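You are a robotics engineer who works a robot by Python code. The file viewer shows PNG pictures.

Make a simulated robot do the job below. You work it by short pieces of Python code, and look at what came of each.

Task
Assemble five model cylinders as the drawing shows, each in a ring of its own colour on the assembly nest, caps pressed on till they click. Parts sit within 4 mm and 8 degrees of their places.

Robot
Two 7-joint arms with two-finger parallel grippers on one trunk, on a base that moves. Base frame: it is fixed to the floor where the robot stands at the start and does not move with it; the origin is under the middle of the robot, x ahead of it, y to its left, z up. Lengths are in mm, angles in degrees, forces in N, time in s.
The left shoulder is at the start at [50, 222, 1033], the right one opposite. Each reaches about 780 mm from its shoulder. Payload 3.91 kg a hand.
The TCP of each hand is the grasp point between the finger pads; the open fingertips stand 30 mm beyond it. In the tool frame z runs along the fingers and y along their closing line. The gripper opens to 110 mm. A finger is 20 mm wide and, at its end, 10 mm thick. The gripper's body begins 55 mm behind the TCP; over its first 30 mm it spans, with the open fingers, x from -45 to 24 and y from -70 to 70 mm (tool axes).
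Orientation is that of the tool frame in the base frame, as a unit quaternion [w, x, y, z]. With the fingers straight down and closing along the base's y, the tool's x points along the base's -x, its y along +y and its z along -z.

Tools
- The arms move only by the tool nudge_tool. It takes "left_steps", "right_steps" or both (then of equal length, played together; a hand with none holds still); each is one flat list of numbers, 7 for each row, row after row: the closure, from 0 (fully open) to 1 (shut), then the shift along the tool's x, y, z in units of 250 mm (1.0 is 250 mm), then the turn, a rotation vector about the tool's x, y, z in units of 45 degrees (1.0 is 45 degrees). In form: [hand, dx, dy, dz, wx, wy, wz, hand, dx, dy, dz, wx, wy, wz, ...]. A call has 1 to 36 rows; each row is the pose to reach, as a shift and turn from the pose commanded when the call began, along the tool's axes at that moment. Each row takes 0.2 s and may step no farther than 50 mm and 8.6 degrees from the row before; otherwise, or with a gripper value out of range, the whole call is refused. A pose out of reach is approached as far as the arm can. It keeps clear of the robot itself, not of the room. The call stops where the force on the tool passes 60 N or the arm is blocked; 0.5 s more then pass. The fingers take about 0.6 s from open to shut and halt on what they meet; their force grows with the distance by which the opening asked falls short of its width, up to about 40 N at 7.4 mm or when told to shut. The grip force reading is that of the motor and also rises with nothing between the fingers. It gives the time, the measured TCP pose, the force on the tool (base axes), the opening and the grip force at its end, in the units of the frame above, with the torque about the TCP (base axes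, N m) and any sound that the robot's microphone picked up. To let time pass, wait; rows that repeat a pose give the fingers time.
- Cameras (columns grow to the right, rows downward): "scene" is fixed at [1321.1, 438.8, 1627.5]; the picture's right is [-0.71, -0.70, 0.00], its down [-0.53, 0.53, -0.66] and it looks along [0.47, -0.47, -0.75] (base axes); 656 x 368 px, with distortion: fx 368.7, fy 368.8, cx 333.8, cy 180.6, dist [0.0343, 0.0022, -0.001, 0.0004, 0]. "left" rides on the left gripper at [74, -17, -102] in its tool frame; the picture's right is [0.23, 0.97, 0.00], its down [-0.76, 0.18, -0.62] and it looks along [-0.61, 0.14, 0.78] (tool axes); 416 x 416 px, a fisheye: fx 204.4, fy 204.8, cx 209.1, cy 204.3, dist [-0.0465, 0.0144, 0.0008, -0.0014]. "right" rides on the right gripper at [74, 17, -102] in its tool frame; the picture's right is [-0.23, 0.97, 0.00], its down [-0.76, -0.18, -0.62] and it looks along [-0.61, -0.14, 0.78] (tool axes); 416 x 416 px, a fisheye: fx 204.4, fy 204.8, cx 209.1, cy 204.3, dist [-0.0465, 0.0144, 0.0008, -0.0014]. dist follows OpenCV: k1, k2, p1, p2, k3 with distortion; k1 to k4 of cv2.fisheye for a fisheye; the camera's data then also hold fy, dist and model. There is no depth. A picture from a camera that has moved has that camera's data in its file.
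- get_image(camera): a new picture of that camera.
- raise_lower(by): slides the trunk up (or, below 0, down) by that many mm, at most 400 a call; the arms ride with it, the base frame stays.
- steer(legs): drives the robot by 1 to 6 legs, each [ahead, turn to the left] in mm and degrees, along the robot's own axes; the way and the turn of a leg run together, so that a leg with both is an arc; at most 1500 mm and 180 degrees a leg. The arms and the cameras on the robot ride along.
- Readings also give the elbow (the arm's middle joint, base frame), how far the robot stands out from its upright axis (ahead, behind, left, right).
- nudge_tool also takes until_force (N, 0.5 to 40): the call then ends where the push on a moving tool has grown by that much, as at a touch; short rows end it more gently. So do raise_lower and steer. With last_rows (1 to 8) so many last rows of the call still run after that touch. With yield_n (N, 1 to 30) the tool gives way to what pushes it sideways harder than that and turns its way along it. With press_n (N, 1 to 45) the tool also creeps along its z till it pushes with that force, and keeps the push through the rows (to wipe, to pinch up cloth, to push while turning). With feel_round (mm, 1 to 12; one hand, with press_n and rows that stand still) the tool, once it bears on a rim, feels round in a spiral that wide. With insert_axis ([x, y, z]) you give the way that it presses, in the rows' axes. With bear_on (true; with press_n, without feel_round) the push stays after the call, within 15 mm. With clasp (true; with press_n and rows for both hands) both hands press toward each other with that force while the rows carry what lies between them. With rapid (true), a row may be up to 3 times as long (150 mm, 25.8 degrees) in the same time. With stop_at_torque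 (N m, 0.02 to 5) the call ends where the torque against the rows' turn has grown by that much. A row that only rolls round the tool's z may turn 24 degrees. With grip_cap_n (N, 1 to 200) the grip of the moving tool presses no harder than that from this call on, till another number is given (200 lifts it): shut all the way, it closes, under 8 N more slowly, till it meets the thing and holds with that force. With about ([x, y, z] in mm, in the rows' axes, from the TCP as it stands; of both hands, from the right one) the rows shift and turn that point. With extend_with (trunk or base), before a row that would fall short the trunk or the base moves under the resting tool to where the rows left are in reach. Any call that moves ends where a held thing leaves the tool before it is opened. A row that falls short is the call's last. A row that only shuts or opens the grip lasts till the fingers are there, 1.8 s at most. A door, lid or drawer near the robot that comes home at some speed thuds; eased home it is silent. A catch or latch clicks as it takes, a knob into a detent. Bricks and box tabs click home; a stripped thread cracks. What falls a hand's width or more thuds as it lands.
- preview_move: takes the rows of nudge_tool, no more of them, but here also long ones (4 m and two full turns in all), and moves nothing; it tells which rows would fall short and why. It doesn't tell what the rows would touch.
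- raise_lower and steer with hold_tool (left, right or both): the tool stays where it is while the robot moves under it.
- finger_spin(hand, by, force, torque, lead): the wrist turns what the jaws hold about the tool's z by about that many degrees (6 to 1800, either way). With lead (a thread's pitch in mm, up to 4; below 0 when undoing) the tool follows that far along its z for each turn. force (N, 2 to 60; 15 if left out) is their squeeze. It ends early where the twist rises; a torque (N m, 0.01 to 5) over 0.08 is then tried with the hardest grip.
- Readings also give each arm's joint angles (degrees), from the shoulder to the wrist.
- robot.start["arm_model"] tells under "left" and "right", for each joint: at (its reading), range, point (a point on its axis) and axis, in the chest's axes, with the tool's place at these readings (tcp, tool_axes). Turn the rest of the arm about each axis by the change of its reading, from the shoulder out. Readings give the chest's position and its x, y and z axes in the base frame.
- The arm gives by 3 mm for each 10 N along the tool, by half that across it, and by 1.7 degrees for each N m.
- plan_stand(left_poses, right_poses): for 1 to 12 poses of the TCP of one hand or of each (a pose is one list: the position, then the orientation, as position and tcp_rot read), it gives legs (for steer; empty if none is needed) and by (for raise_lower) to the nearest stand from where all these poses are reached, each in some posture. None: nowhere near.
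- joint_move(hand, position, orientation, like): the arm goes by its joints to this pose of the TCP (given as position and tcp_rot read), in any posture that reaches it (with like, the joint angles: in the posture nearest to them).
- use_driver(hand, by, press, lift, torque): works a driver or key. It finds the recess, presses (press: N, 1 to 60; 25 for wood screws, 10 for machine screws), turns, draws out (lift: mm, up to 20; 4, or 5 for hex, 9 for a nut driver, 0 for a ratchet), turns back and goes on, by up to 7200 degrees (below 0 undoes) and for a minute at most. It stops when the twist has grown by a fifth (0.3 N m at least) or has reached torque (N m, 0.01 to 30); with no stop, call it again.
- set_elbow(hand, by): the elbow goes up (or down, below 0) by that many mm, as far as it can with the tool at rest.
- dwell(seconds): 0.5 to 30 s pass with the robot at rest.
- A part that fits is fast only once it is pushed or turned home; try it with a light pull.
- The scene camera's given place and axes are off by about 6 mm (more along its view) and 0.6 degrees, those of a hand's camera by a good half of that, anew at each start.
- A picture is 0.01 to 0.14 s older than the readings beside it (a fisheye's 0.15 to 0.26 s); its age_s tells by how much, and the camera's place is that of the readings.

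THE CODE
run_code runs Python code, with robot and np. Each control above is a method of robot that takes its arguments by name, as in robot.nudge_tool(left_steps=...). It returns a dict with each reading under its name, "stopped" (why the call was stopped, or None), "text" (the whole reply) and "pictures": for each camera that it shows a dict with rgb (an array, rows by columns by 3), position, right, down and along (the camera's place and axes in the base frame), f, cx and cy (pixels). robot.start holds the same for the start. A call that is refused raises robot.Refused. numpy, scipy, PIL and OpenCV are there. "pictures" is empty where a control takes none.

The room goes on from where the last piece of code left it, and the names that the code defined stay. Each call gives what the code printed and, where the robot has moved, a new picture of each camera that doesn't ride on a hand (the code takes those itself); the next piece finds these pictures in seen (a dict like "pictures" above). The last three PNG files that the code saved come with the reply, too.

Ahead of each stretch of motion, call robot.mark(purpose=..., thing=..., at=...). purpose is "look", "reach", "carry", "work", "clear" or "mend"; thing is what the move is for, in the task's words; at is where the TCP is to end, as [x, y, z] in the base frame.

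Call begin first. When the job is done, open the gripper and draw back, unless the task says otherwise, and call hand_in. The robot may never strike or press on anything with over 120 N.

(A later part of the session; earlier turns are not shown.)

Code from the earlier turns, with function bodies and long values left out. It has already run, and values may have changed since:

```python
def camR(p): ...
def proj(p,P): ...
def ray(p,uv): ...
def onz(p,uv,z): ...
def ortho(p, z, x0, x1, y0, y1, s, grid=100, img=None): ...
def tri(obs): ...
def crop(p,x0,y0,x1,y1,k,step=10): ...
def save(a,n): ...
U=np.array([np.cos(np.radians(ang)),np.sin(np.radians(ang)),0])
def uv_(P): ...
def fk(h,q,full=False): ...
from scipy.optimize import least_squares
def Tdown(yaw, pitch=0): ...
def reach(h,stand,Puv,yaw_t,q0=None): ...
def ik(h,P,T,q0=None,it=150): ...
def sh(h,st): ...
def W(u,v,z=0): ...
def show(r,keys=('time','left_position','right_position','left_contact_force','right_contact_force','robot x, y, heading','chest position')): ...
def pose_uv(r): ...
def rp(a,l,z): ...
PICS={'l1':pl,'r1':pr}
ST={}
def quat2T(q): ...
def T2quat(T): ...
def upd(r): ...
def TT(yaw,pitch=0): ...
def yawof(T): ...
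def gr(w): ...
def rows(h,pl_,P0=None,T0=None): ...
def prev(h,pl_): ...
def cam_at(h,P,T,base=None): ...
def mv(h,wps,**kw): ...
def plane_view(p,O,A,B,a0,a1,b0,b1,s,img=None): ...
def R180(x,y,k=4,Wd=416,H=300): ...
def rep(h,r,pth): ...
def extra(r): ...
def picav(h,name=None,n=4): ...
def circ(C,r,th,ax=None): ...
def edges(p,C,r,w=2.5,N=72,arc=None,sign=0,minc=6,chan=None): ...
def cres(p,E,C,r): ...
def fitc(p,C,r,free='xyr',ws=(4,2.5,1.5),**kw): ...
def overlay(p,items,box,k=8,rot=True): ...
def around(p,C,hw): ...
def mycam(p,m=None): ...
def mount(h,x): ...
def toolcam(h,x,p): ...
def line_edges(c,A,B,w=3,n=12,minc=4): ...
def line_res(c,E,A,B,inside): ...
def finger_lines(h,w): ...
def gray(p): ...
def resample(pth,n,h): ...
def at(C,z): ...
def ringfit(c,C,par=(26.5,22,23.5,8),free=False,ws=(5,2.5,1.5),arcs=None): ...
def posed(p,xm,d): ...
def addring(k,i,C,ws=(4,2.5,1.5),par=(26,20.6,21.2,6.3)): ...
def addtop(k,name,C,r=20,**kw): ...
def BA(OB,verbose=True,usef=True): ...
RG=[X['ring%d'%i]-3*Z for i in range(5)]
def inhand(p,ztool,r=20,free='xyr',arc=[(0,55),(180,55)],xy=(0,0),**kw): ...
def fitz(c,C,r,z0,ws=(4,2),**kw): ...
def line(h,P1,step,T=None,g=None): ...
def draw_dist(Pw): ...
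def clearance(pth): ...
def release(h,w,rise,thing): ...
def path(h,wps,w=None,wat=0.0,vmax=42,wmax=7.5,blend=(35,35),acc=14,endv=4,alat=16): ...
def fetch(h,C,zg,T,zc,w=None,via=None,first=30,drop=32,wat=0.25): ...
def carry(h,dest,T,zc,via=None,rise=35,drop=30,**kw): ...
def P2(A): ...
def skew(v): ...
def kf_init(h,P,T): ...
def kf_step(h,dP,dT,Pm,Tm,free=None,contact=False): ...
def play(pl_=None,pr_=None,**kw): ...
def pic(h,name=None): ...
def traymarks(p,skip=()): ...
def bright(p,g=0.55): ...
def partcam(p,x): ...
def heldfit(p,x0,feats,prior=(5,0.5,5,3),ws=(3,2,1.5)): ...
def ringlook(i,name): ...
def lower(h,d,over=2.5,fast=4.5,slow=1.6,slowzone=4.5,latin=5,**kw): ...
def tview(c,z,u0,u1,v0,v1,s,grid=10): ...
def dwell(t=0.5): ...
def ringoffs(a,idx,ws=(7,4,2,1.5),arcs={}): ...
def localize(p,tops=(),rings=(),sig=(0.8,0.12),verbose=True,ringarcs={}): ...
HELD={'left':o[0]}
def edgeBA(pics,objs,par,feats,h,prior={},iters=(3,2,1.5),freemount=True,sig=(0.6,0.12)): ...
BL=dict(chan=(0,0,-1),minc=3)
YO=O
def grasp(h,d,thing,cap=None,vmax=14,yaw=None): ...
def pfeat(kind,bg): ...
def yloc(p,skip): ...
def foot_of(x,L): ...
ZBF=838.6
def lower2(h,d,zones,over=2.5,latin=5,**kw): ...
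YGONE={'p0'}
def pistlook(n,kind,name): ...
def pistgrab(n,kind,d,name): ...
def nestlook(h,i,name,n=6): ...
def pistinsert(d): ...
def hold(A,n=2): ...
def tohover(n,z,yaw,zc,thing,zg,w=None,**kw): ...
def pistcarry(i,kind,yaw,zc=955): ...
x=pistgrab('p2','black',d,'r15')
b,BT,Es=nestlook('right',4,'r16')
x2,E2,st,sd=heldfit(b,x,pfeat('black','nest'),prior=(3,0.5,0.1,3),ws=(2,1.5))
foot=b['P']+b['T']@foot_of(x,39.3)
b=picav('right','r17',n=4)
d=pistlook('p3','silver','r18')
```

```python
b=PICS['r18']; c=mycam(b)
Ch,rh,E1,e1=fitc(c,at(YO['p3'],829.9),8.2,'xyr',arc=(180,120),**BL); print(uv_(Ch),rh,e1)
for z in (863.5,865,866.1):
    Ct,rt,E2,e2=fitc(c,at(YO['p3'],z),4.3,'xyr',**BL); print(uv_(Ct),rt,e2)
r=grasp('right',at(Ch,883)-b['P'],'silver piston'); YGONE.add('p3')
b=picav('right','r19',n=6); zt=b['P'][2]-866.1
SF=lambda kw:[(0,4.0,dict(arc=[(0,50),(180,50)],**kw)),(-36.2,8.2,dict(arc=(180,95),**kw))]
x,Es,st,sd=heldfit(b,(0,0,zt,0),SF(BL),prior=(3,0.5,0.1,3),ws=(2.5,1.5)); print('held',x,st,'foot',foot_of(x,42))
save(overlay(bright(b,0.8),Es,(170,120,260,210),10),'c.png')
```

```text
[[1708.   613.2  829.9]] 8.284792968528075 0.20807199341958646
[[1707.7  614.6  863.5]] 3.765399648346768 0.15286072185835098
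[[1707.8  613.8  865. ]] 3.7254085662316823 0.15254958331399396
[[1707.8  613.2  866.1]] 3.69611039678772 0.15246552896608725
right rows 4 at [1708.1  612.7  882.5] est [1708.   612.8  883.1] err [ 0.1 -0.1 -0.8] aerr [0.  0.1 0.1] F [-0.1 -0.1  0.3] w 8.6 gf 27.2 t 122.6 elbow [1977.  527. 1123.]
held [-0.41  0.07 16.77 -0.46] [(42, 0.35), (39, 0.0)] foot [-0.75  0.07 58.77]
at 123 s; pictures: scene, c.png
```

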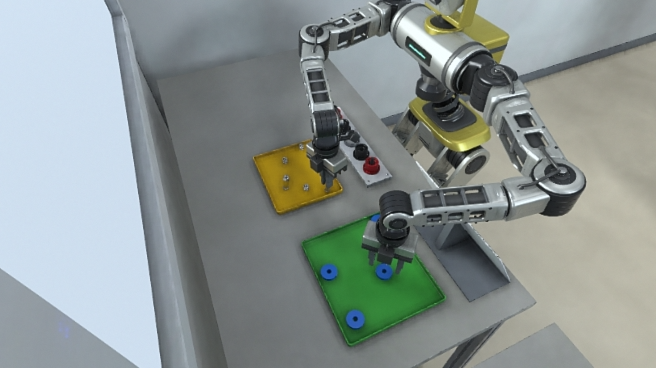

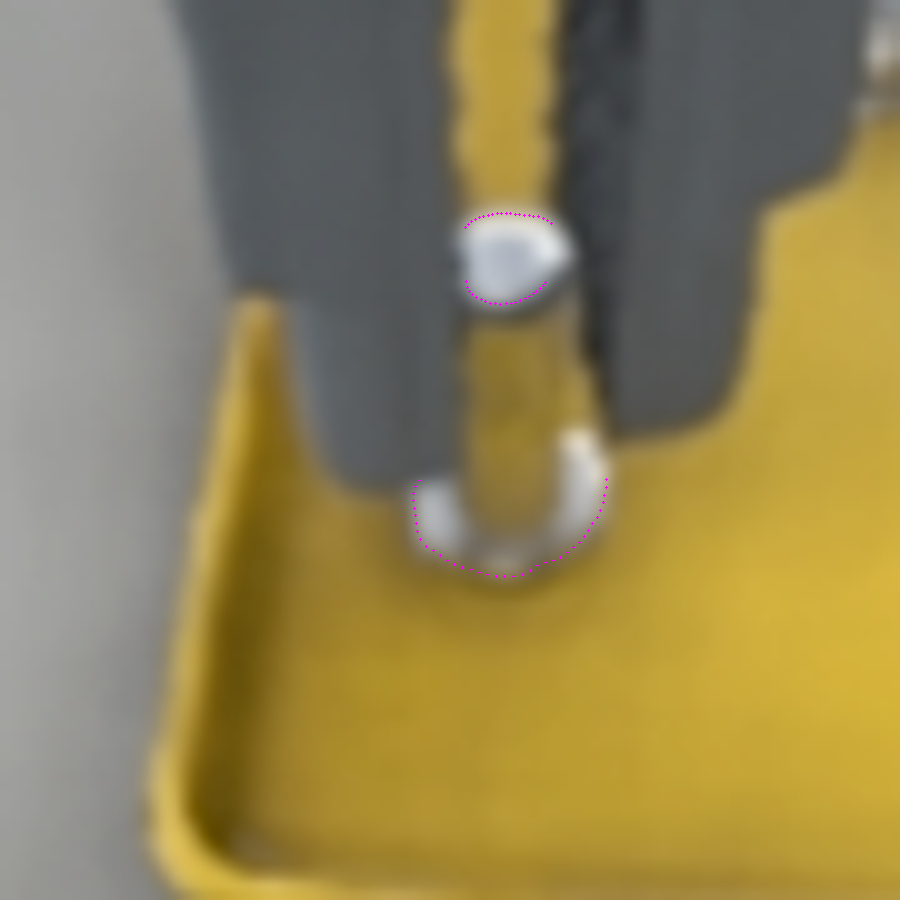

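```python
HELD['right']=x+np.array([0,0,2.7,0])   # so that foot_of(.,39.3) is its foot
pistcarry(3,'silver',105,zc=950)
b,BT,Es=nestlook('right',3,'r20')
x2,E2,st,sd=heldfit(b,x,SF(dict(sign=-1,minc=3)),prior=(3,0.5,0.1,3),ws=(2,1.5)); print(x2,st,'foot',foot_of(x2,42))
save(overlay(bright(b,0.7),Es+E2,(110,70,330,200),7),'a.png')
print(uv_(at(BT[3],ZBF)-(b['P']+b['T']@foot_of(x2,42))))
```

```text
[[1708, 613, 896], [1709, 611, 920], [1716, 598, 938], [1730, 571, 949], [1750, 535, 950], [1767, 503, 949], [1780, 479, 946], [1788, 464, 940], [1790, 460, 933]]
right rows 11 at [1788.5  462.3  933.7] est [1789.6  460.6  933.4] err [-1.2  1.9  0.4] aerr [ 0.2 -0.  -0.1] F [-0.6  0.3  0.1] w 8.6 gf 27.5 t 124.9 elbow [2064.  529. 1172.]
  loc 4 dP [0.9 0.4 0.2] dR [ 0.01 -0.02 -0.  ] res [ 0.1  0.  -0.3  0.   0.1 -0.2 -0.   0.1]
  barrel 1 [-1.2 -1.1] 59 0.26
  barrel 2 [-0.2 -0.2] 67 0.22
  barrel 3 [ 0.  -0.2] 48 0.22
  barrel 4 [ 1.1 -1.4] 62 0.14
[-0.67 -0.02 16.81  0.03] [(42, 0.18), (28, 0.07)] foot [-0.65 -0.02 58.81]
[[ -0.3  -1.7 -36.3]]
at 125 s; pictures: scene, a.png
```

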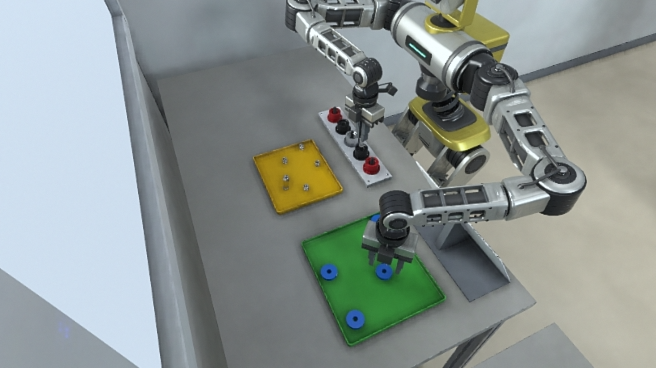

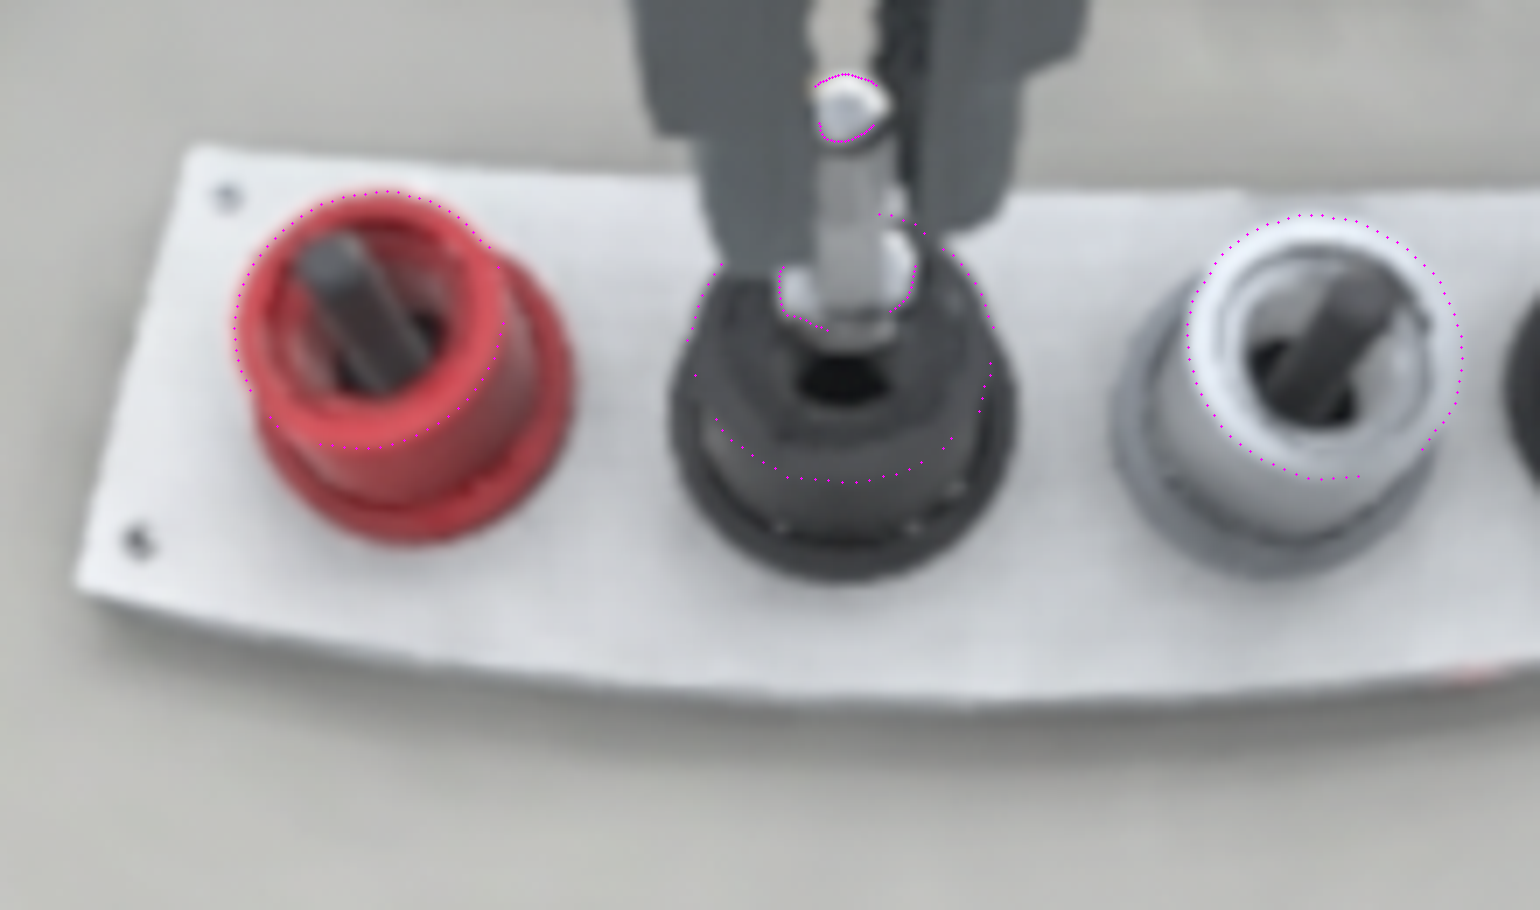

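```python
d=at(BT[3],ZBF)-(b['P']+b['T']@foot_of(x2,42))+W(0,0.5)
assert pistinsert(d)
release('right',26,19,'silver piston')
b=picav('right','r21',n=4); save(overlay(bright(b,0.7),[],(110,80,330,210),6),'a.png')
A=fetch('right',YO['p4'],904,TT(108),926,drop=20); play(None,A,preview=True)
tohover('p4',904,108,926,'silver piston',883)
b=picav('right','r22',n=6); c=mycam(b)
Ch,rh,E1,e1=fitc(c,at(YO['p4'],829.9),8.2,'xyr',arc=(180,120),**BL); Ct,rt,E2,e2=fitc(c,at(YO['p4'],866.1),3.8,'xyr',**BL); print(uv_(Ch),rh,e1,uv_(Ct),rt,e2)
save(overlay(bright(b,0.8),[E1,E2],(150,90,290,200),6),'b.png')
```

```text
right rows 13 at [1790.1  459.7  896. ] est [1789.4  459.4  896. ] err [0.8 0.3 1.4] aerr [ 0.1  0.1 -0.1] F [ 0.2  0.6 -0.6] w 8.6 gf 27.9 t 128.1 elbow [2064.  531. 1150.]
["stopped in row 13 (right hand): the force on the tool changed by as much as was asked; the commanded pose now lies on the row's line, as far along as the tool got"]
went 37.35708716137947 expected 36.300277967334296
right rows 3 at [1789.3  459.8  914.6] est [1789.3  459.5  914.8] err [-0.1  0.4 -0.4] aerr [ 0.2 -0.  -0.1] F [-0.4  0.1  1.1] w 25.6 gf 0.0 t 129.7 elbow [2065.  528. 1161.]
every row is in reach
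[[1788, 471, 918], [1786, 494, 922], [1783, 529, 925], [1780, 568, 926], [1777, 607, 926], [1773, 646, 926], [1771, 679, 924], [1768, 704, 920], [1767, 717, 912], [1767, 719, 904]]
right rows 12 at [1767.4  718.9  902.4] est [1767.2  719.2  903.4] err [ 0.2 -0.4 -1.6] aerr [-0.1  0.1  0.1] F [-0.2 -0.8  0.2] w 25.6 gf 0.0 t 132.3 elbow [1979.  527. 1128.]
[[1767.4  719.3  829.9]] 8.060257744595958 0.12456652696764402 [[1767.6  718.7  866.1]] 3.600273905879744 0.1780777215161861
at 132 s; pictures: scene, a.png, b.png
```

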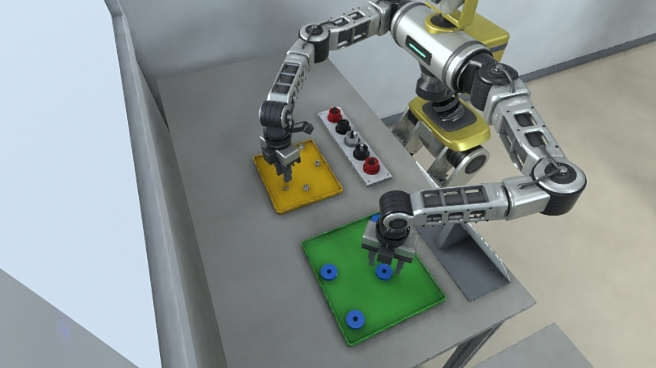

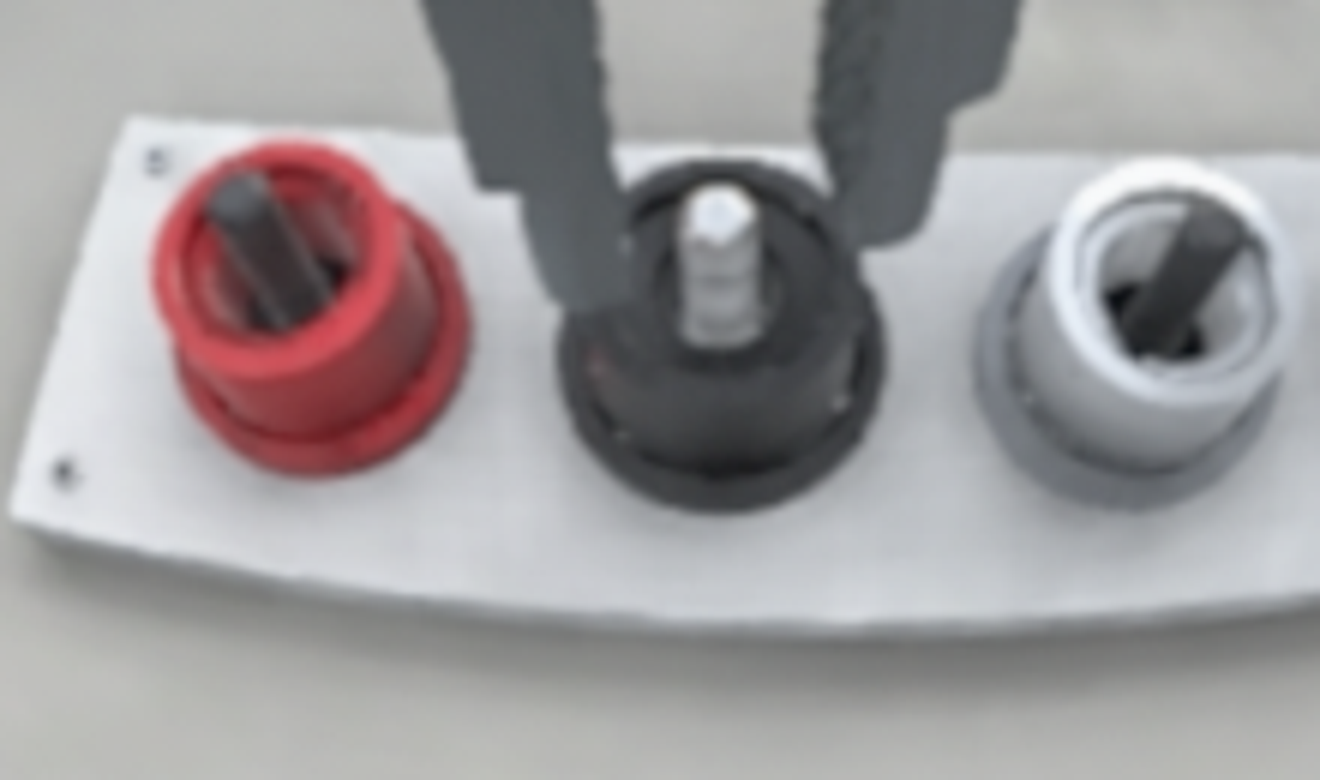

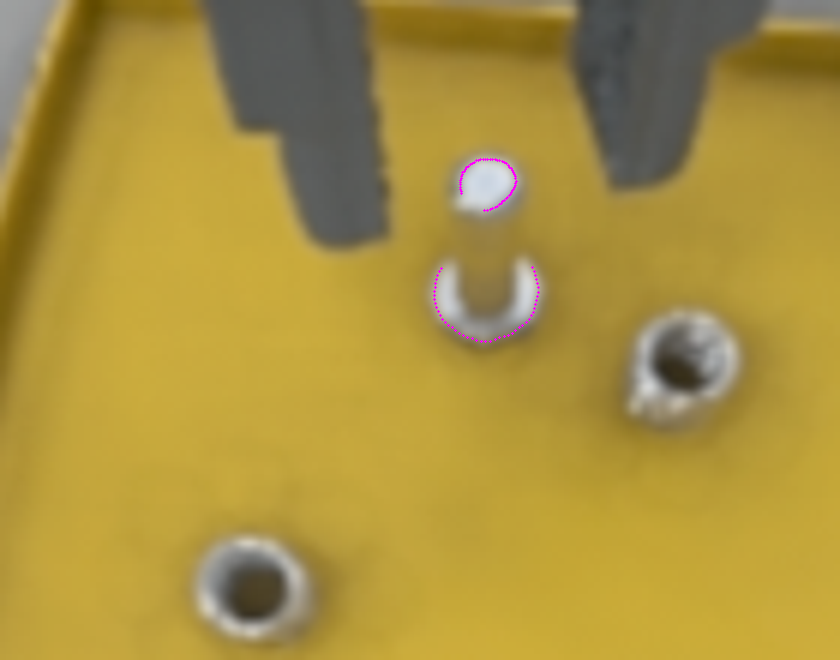

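```python
r=grasp('right',at(0.5*(Ch+Ct),883)-b['P'],'silver piston'); YGONE.add('p4'); assert 7<r['right_grip_width']<10.5
b=picav('right','r23',n=6); zt=b['P'][2]-866.1
x,Es,st,sd=heldfit(b,(0,0,zt,0),SF(BL),prior=(3,0.5,0.1,3),ws=(2.5,1.5)); print('held',x,st,'foot',foot_of(x,42))
HELD['right']=x+np.array([0,0,2.7,0])
pistcarry(1,'silver',98,zc=950)
b,BT,Es=nestlook('right',1,'r24')
x2,E2,st,sd=heldfit(b,x,SF(dict(sign=-1,minc=3)),prior=(3,0.5,0.1,3),ws=(2,1.5)); print(x2,st,'foot',foot_of(x2,42))
save(overlay(bright(b,0.7),Es+E2,(110,70,330,200),7),'a.png')
print(uv_(at(BT[1],ZBF)-(b['P']+b['T']@foot_of(x2,42))))
```

```text
right rows 4 at [1767.2  719.3  884.7] est [1767.4  719.2  883.8] err [-0.2  0.2  1.2] aerr [-0.1  0.1  0.1] F [0.9 0.4 0.6] w 8.6 gf 26.8 t 134.4 elbow [1977.  526. 1115.]
held [-0.25  0.17 18.26  0.01] [(42, 0.59), (39, 0.09)] foot [-0.24  0.17 60.26]
[[1767, 719, 896], [1769, 717, 921], [1776, 704, 939], [1793, 677, 949], [1814, 641, 950], [1835, 606, 950], [1856, 570, 950], [1877, 535, 950], [1896, 503, 949], [1910, 479, 947], [1919, 464, 941], [1922, 460, 935]]
right rows 14 at [1922.2  459.9  935. ] est [1921.9  459.9  934.9] err [ 0.4 -0.   0.2] aerr [-0.3  0.  -0.1] F [ 0.1  0.3 -0.1] w 8.6 gf 26.4 t 137.3 elbow [2209.  475. 1171.]
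  loc 4 dP [-0.3  1.1  1.1] dR [0.04 0.01 0.02] res [ 0.   0.2 -0.1 -0.2  0.1  0.1  0.  -0. ]
  barrel 0 [-0.3 -1.2] 66 0.18
  barrel 1 [-0.7 -1.4] 41 0.26
  barrel 2 [ 0.7 -0.4] 72 0.2
  barrel 3 [ 1.  -0.2] 64 0.27
[-0.83  0.14 18.29  3.95] [(42, 0.14), (39, 0.19)] foot [ 2.06  0.14 60.19]
[[ -1.   -0.1 -37.2]]
at 137 s; pictures: scene, a.png
```

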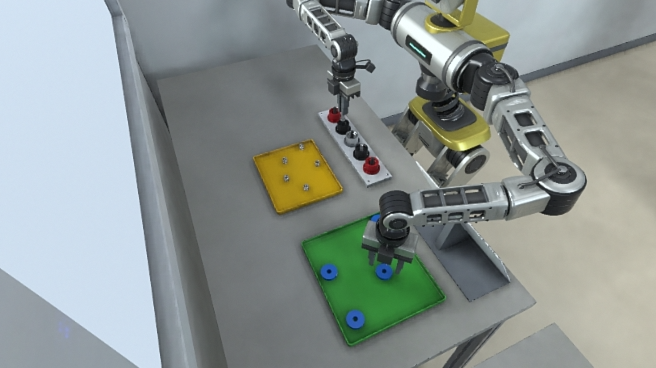

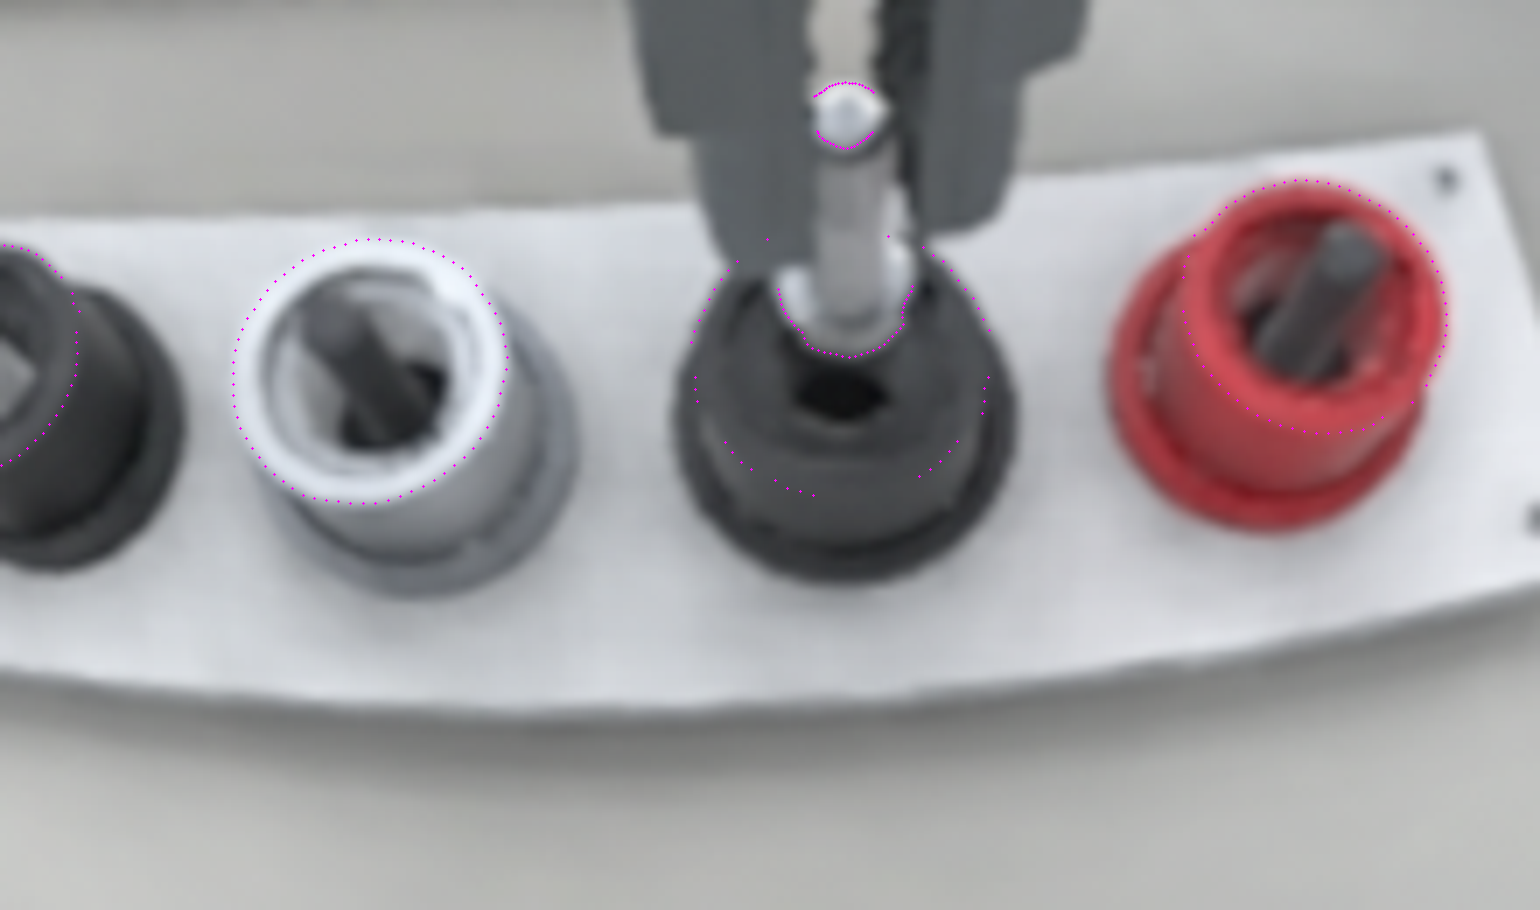

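```python
d=at(BT[1],ZBF)-(b['P']+b['T']@np.array([-0.4,0.1,60.26]))+W(0,0.5); print(uv_(d))
assert pistinsert(d)
release('right',26,19,'silver piston')
b=picav('right','r25',n=4); save(overlay(bright(b,0.7),[],(110,80,330,210),6),'a.png')
# spring height from side views
outs=[]
for k,n in (('r14','s2'),('r22','s4'),('r23','s4'),('r6','s1'),('r23','s3'),('r19','s2')):
    p=PICS[k]; p2=dict(p,P=p.get('P0',p['P']),T=p.get('T0',p['T'])); c=mycam(p2)
    outs.append(overlay(c,[(at(YO[n],824.1),7.5),(at(YO[n],838),7.5)],around(c,at(YO[n],831),22),10))
save(np.vstack([np.hstack(outs[:3]),np.hstack(outs[3:])]),'b.png')
c=mycam(dict(PICS['l3b'])); print(proj(c,at(YO['s3'],831))); save(overlay(c,[(at(YO['s3'],824.1),7.5),(at(YO['s3'],838),7.5)],around(c,at(YO['s3'],831),18),20),'c.png')
```

```text
[[ -0.7  -2.  -37.2]]
right rows 13 at [1921.2  459.5  899.1] est [1921.2  458.1  899.1] err [0.  1.6 3.9] aerr [-0.3  0.  -0.1] F [0.3 0.3 0.4] w 8.6 gf 26.4 t 140.6 elbow [2204.  482. 1146.]
["stopped in row 13 (right hand): the force on the tool changed by as much as was asked; the commanded pose now lies on the row's line, as far along as the tool got"]
went 35.76402924085937 expected 37.15748187197073
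right rows 3 at [1921.3  457.9  916.6] est [1921.2  458.1  917.3] err [ 0.1 -0.3 -1.5] aerr [-0.1  0.  -0.1] F [-0.5  0.5 -0.4] w 25.4 gf 0.1 t 141.8 elbow [2201.  477. 1157.]
[[ 30.86 101.8 ]]
at 142 s; pictures: scene, a.png, b.png, c.png
```

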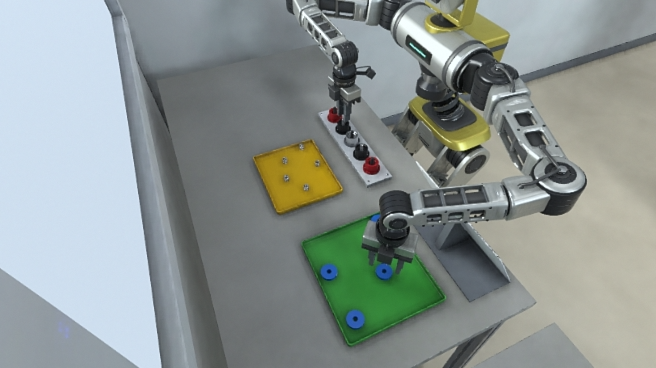

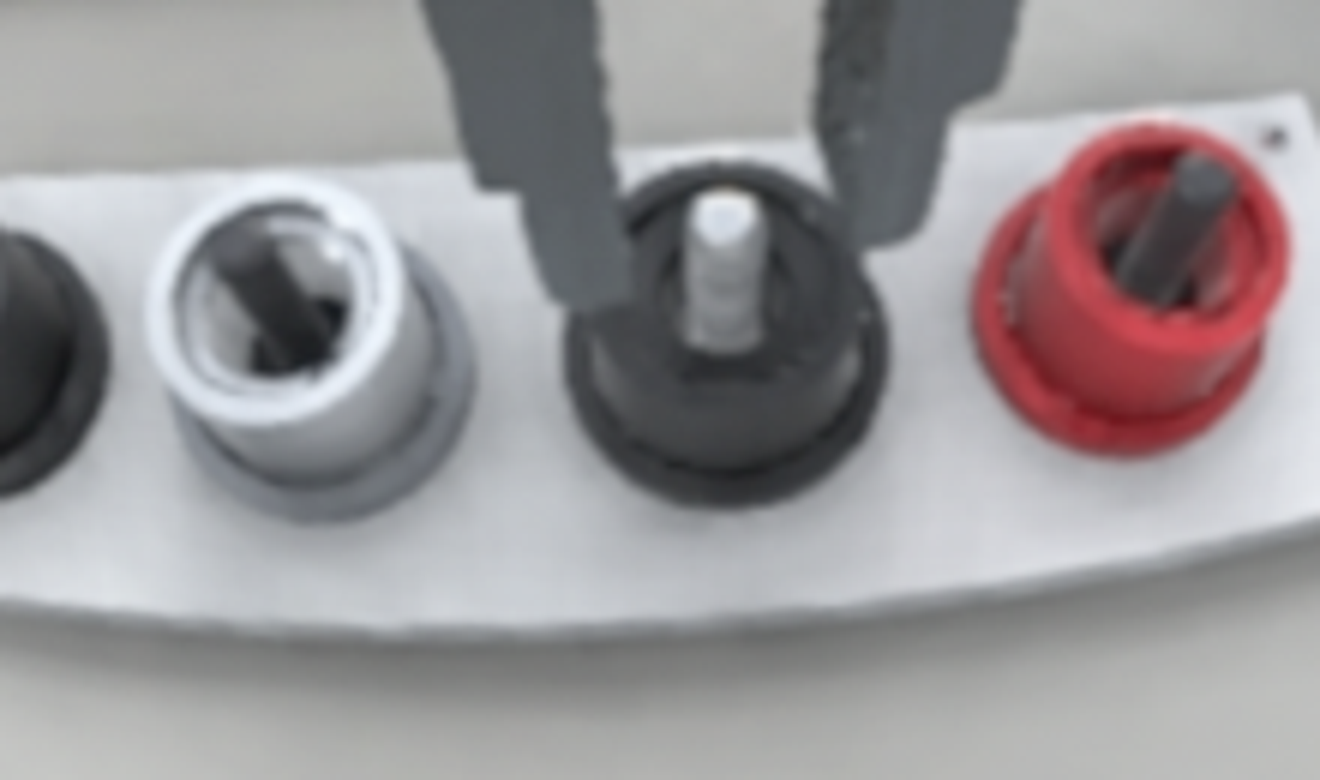

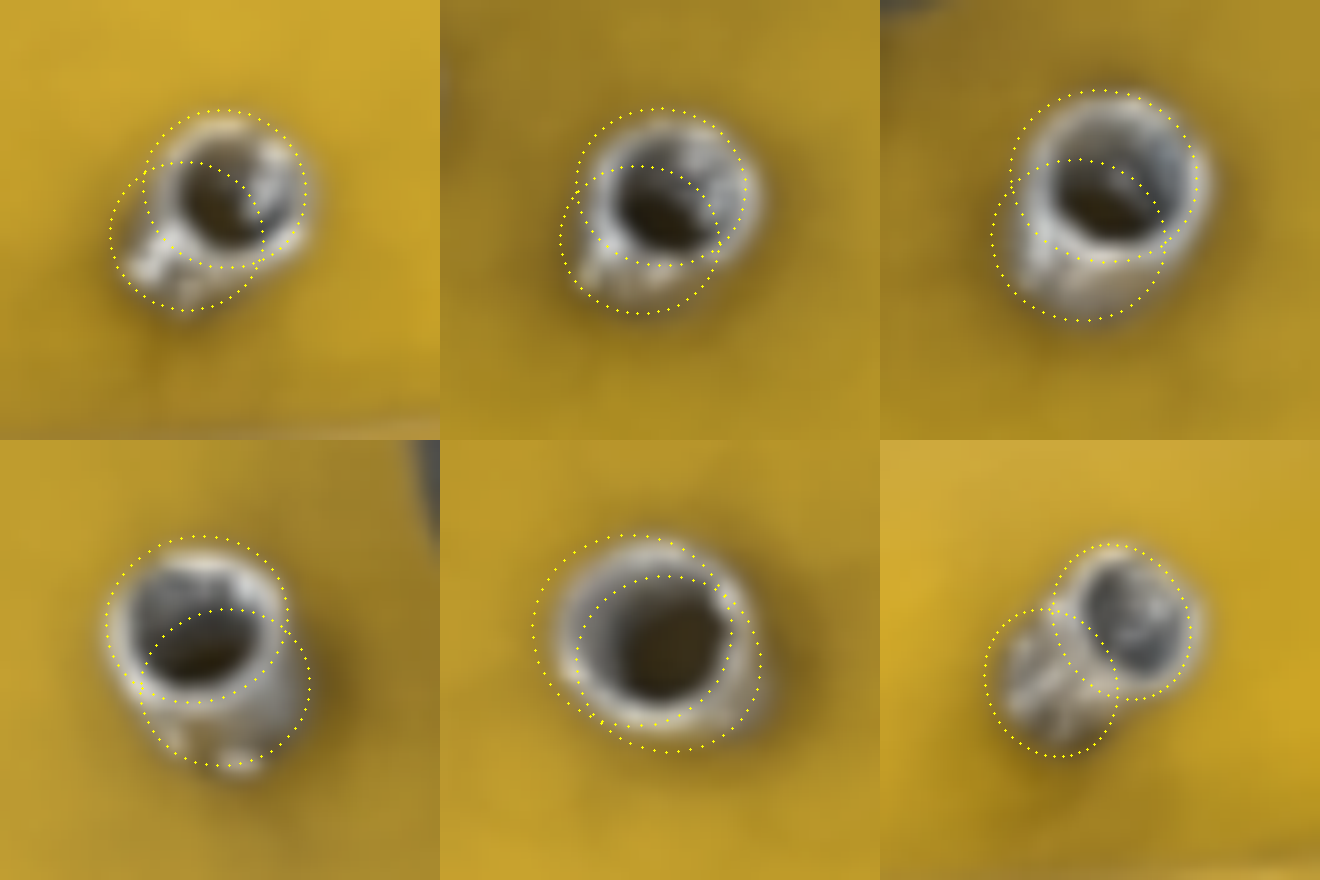

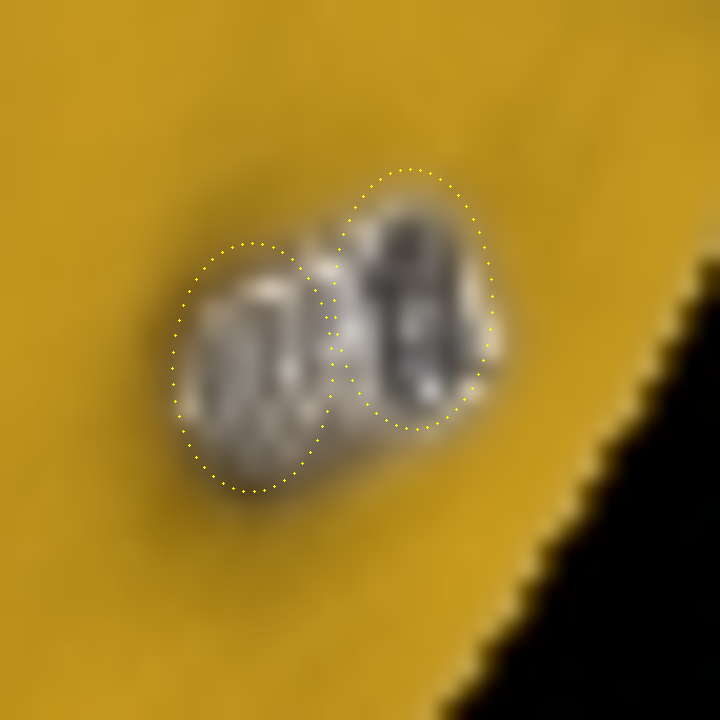

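```python
ZS=838.5
def springlook(n,name):
    b=picav('right',name,n=6); c=mycam(b); C=at(YO[n],0)
    F=[(ZS-0.7,7.6,dict(arc=(0,100),**BL)),(ZS-0.7,5.2,dict(arc=(180,100),sign=1,minc=4)),(825,7.6,dict(arc=(180,60),chan=(0,0,-1),minc=2))]
    for w in (3,2,1.5):
        Es=[edges(c,at(C,z),r_,w=w,**kw) for z,r_,kw in F]
        fe=lambda x:[cres(c,E,at(C+np.r_[x,0],z),r_) for E,(z,r_,kw) in zip(Es,F) if len(E)]
        s=least_squares(lambda x:np.concatenate(fe(x)),[0.,0.],loss='cauchy',f_scale=0.4); st=[round(float(np.median(e)),2) for e in fe(s.x)]; C=C+np.r_[s.x,0]
    print('spring off map',uv_(C-YO[n])[0],'res',st,[len(E) for E in Es])
    save(overlay(bright(b,0.8),Es,(160,105,280,205),7),'b.png')
    d=at(C,861.5)-b['P']; print('to go',uv_(d)[0]); return d
A=fetch('right',YO['s0'],878,TT(2),922,drop=25,first=20); P2(A); print([round(yawof(a[1])) for a in A]); play(None,A,preview=True)
robot.mark(purpose='reach',thing='spring',at=at(YO['s0'],861.5).round().tolist())
play(None,hold(A))
d=springlook('s0','r26')
```

```text
[[1920, 470, 920], [1919, 485, 922], [1917, 496, 922], [1916, 507, 922], [1915, 518, 922], [1914, 528, 922], [1913, 539, 922], [1912, 550, 922], [1911, 560, 922], [1910, 571, 922], [1909, 581, 922], [1908, 592, 922], [1907, 602, 921], [1906, 610, 917], [1906, 615, 905], [1906, 615, 887], [1906, 615, 878]]
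[97, 92, 85, 78, 70, 63, 55, 48, 41, 33, 26, 18, 11, 6, 2, 2, 2]
every row is in reach
right rows 19 at [1904.7  615.4  877.6] est [1905.7  615.4  877.8] err [-1.2  0.1 -0.4] aerr [-0.1 -0.1 -0.1] F [ 0.  -0.4  0.3] w 25.4 gf 0.1 t 145.7 elbow [2161.  503. 1130.]
spring off map [ 0.3 -0.6  0. ] res [0.09, -0.08, 1.26] [41, 41, 21]
to go [  0.9  -0.7 -16.2]
at 146 s; pictures: scene, b.png
```

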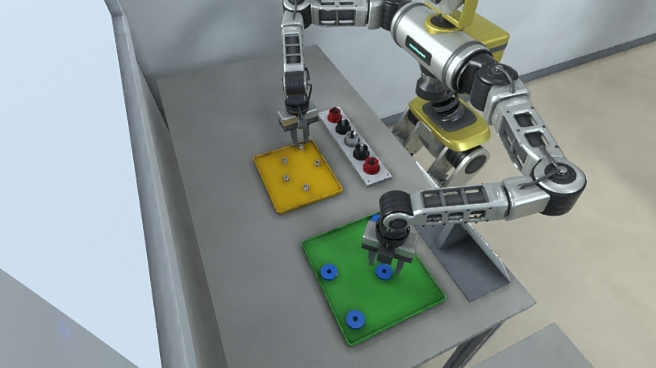

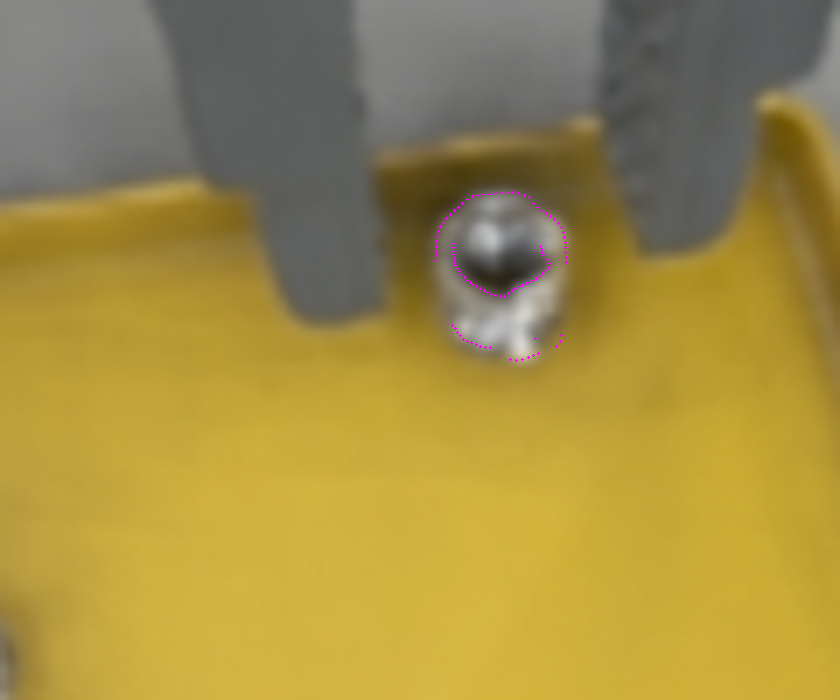

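```python
b=PICS['r26']; c=mycam(b); rim=onz(c,[(280-480/7-.5,205-141/7-.5),(280-100/7-.5,205-203/7-.5)],834.5); print(uv_(rim))
ZS=839.5
def springlook(n,name):
    b=picav('right',name,n=6); c=mycam(b); C=at(YO[n],0)
    F=[(ZS-0.7,7.6,dict(arc=(0,100),**BL)),(ZS-0.7,5.2,dict(arc=(180,100),sign=1,minc=4)),(824.3,7.6,dict(arc=(180,60),chan=(0,0,-1),minc=2))]
    for w in (3,2,1.5):
        Es=[edges(c,at(C,z),r_,w=w,**kw) for z,r_,kw in F]
        fe=lambda x:[cres(c,E,at(C+np.r_[x,0],z),r_) for E,(z,r_,kw) in zip(Es,F) if len(E)]
        s=least_squares(lambda x:np.concatenate(fe(x)),[0.,0.],loss='cauchy',f_scale=0.4); st=[round(float(np.median(e)),2) for e in fe(s.x)]; C=C+np.r_[s.x,0]
    print('spring off map',uv_(C-YO[n])[0],'res',st,[len(E) for E in Es])
    save(overlay(bright(b,0.8),Es,(160,105,280,205),6),'b.png')
    d=at(C,862.3)-b['P']; print('to go',uv_(d)[0]); return d
d=springlook('s0','r26')
assert (rim@U).min()-(b['P']+d)@U>14
r=grasp('right',d,'spring',cap=14)
b=picav('right','r27',n=6)
SPF=lambda bg:[(-0.7,7.6,dict(arc=(0,45),**(BL if bg=='tray' else dict(minc=3)))),(-0.7,5.2,dict(arc=(180,90),sign=1,minc=4)),(-15.2,7.6,dict(arc=(180,55),**(dict(chan=(0,0,-1),minc=2) if bg=='tray' else dict(sign=-1,minc=3))))]
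x,Es,st,sd=heldfit(b,(0,0,b['P'][2]-ZS,0),SPF('tray'),prior=(3,0.5,0.1,1),ws=(2.5,1.5)); print('held',x,st); HELD['right']=x
save(overlay(bright(b,0.8),Es,(175,130,255,210),10),'c.png')
```

```text
[[1923.4  613.8  834.5]
 [1922.8  660.7  834.5]]
spring off map [-0.2 -0.5  0. ] res [0.18, -0.03, 0.3] [41, 41, 9]
to go [  0.5  -0.6 -15.4]
right rows 4 at [1905.   615.   862.2] est [1906.   614.8  862.4] err [-1.2  0.2 -0.2] aerr [-0.1 -0.1 -0.1] F [-0.8 -1.   0. ] w 14.2 gf 11.7 t 148.0 elbow [2161.  506. 1126.]
held [ 0.2   0.2  22.93 -7.39] [(19, 0.32), (35, 0.1), (20, 0.4)]
at 148 s; pictures: scene, b.png, c.png
```

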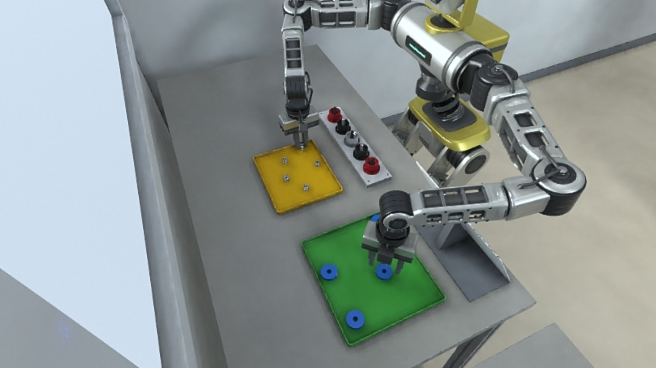

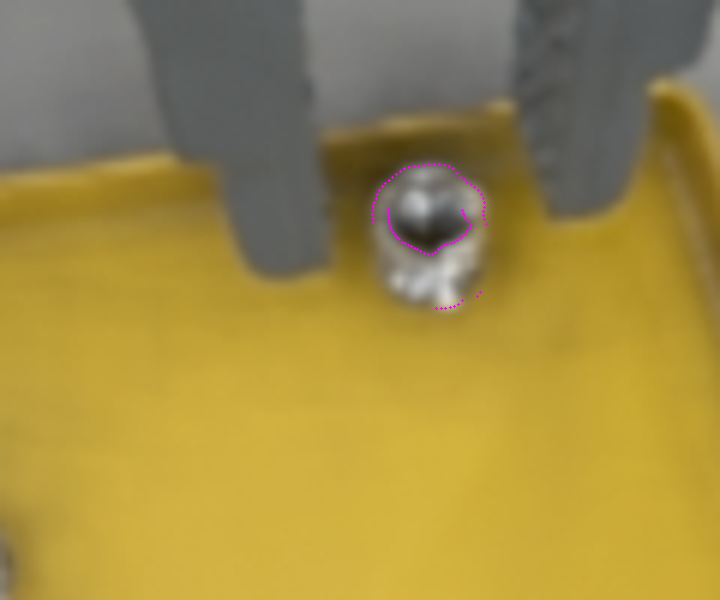

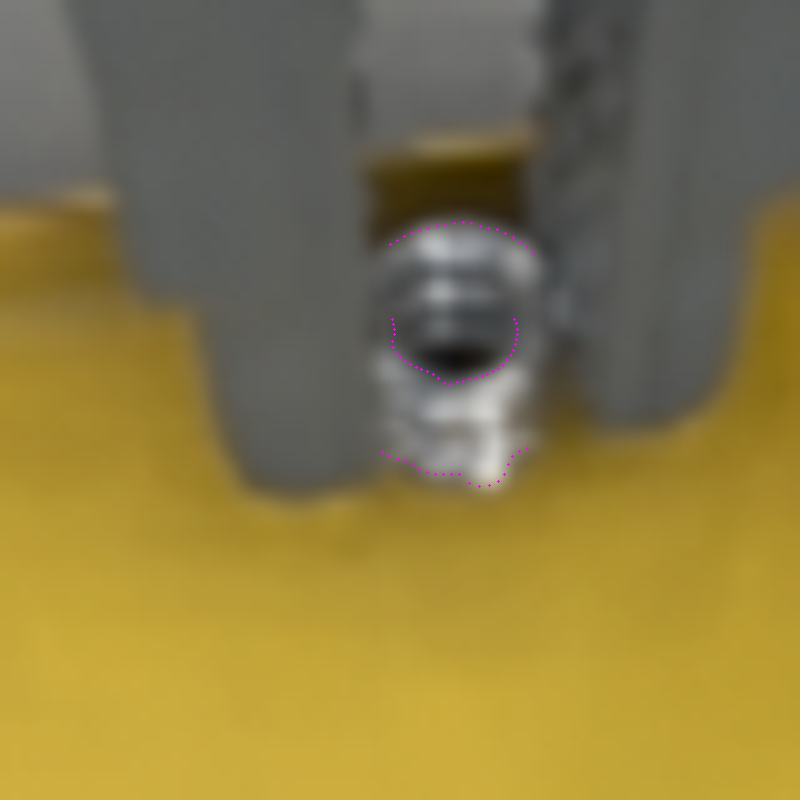

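```python
def springheld(b,bg,x0=None):
    x0=(0,0,b['P'][2]-ZS,0) if x0 is None else x0
    x,Es,st,sd=heldfit(b,x0,SPF(bg)[:2],prior=(3,0.5,0.02,0.02),ws=(2.5,1.5)); print('held',x,st); return x,Es
def springcarry(i,yaw,zc=936):
    x=HELD['right']; Th=TT(yaw)
    A=carry('right',at(RG[i]+BOFF[i]-Th@np.r_[x[0]-0.4,0,0],880.5+8+x[2]+15.4),Th,zc,rise=40,drop=12); P2(A)
    robot.mark(purpose='carry',thing='spring',at=at(A[-1][0],896).round().tolist())
    return play(None,hold(A))
BOFF={0:W(0,-1.3),1:W(-0.3,-1.8),2:W(0.3,-0.6),3:W(0,-0.6),4:W(0.5,-1.5)}
x,Es=springheld(b,'tray'); HELD['right']=x; YGONE.add('s0')
springcarry(0,80)
b,BT,Es=nestlook('right',0,'r28')
x2,E2=springheld(b,'nest',x)
save(overlay(bright(b,0.7),E2+[(at(BT[0],880.3),3.7),(at(BT[0],863.6),19.75),(at(BT[0],860),5)],(160,100,290,210),11),'a.png')
```

```text
held [ 0.17  0.3  22.78 -0.  ] [(19, -0.19), (36, -0.12)]
[[1906, 615, 874], [1906, 615, 899], [1908, 610, 923], [1913, 602, 933], [1920, 589, 936], [1927, 574, 936], [1935, 560, 936], [1942, 546, 936], [1950, 531, 936], [1957, 517, 936], [1964, 503, 936], [1972, 489, 936], [1978, 476, 936], [1983, 467, 934], [1986, 461, 931], [1988, 458, 927]]
right rows 18 at [1989.4  457.5  926.5] est [1987.9  458.1  926.7] err [ 1.7 -0.7 -0.2] aerr [0.1 0.1 0.3] F [0.9 0.7 0.7] w 14.2 gf 10.9 t 151.7 elbow [2271.  413. 1155.]
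  loc 3 dP [-0.5  0.7  0.3] dR [ 0.05  0.08 -0.27] res [ 0.  -0.1 -0.1 -0.   0.1  0.3]
  barrel 0 [ 0.3 -0.9] 46 0.23
  barrel 1 [ 0.1 -1.2] 62 0.19
  barrel 2 [ 0.6 -0.4] 57 0.26
held [ 0.23 -0.12 22.78 -0.  ] [(19, 1.08), (37, 0.19)]
at 152 s; pictures: scene, a.png
```

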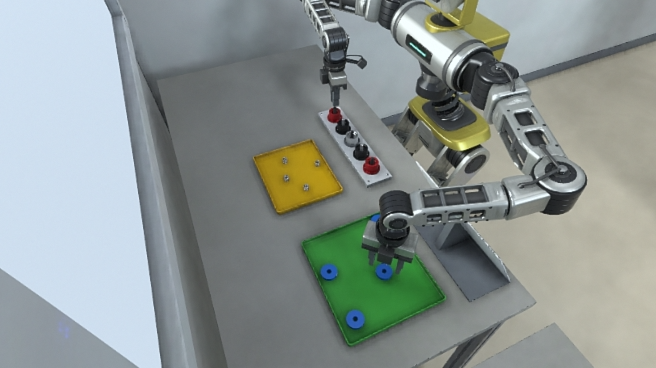

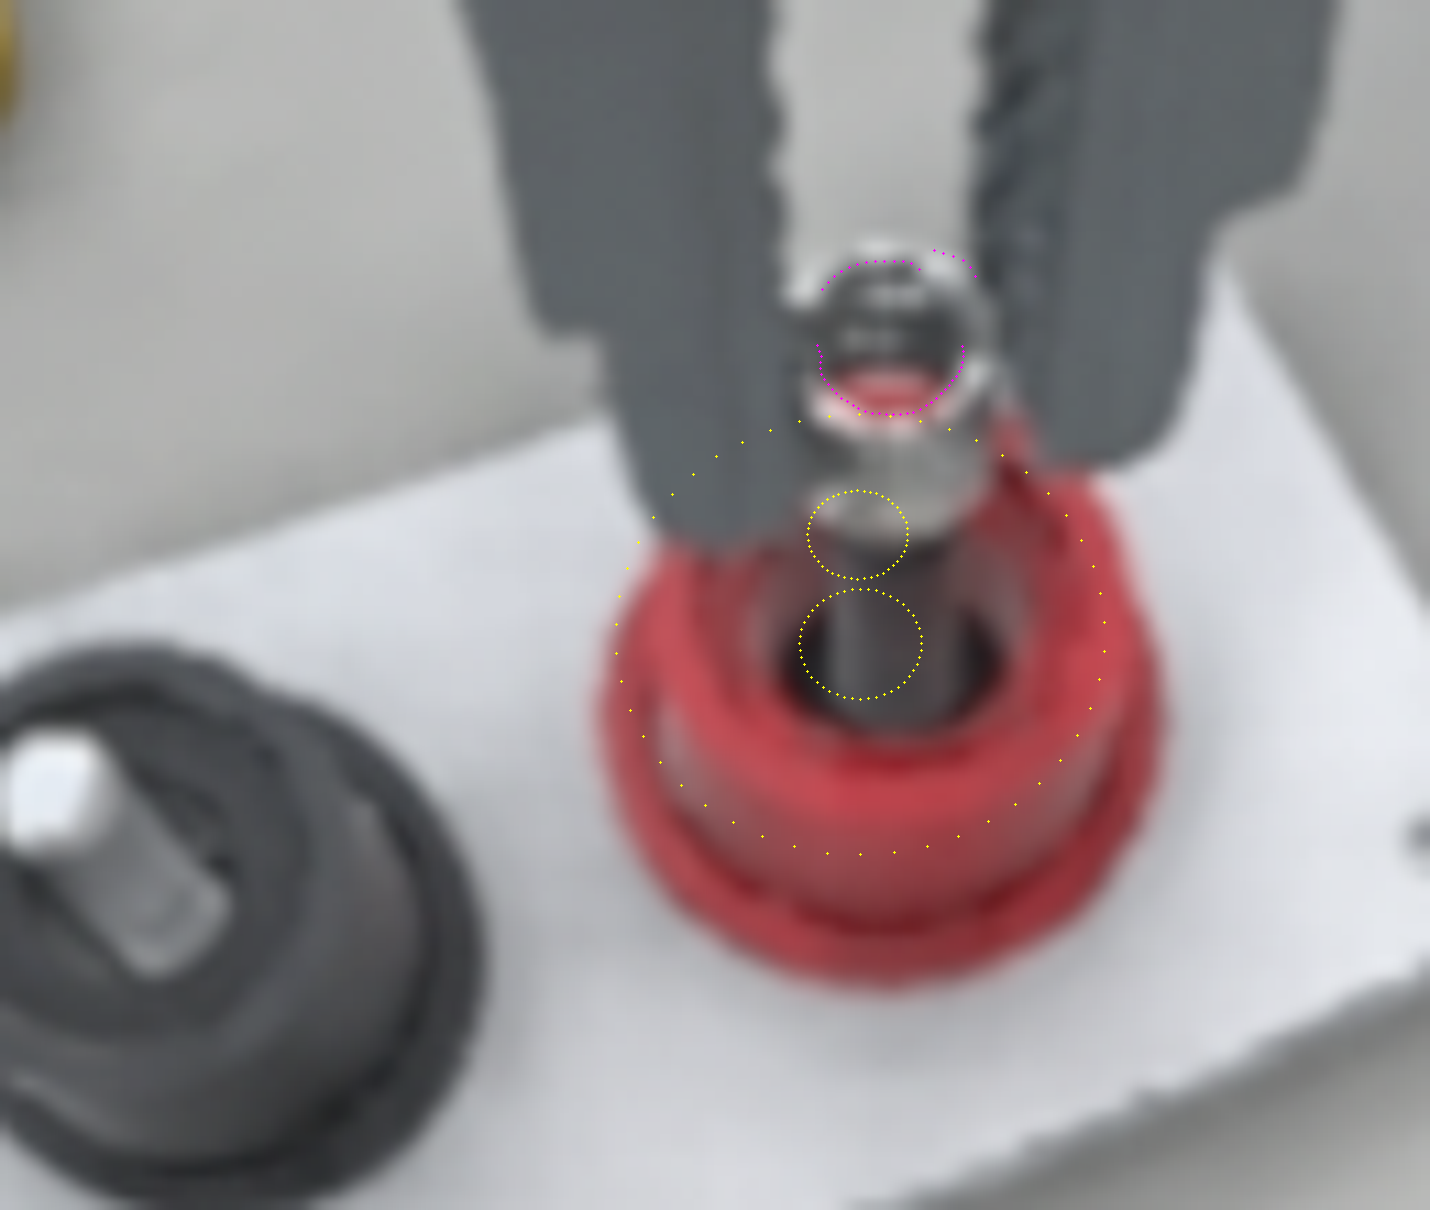

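```python
def springcheck(b,i,x,BT):
    c=mycam(b); C=BT[i]+W(0,0.4); foot=b['P']+b['T']@np.array([x[0]-0.3,0,x[2]+15])
    save(overlay(bright(c,0.7),[(at(C,880.3),3.7),(at(BT[i],863.6),19.75),(at(C,860),5),(foot,7.5)],(160,100,290,210),9),'a.png')
    d=at(C,0)-at(foot,0); d[2]=(865.8+30)-b['P'][2]; print('to go',uv_(d)[0]); return d
d=springcheck(b,0,x,BT)
```

```text
to go [ -0.    0.6 -31.1]
at 152 s; pictures: a.png
```

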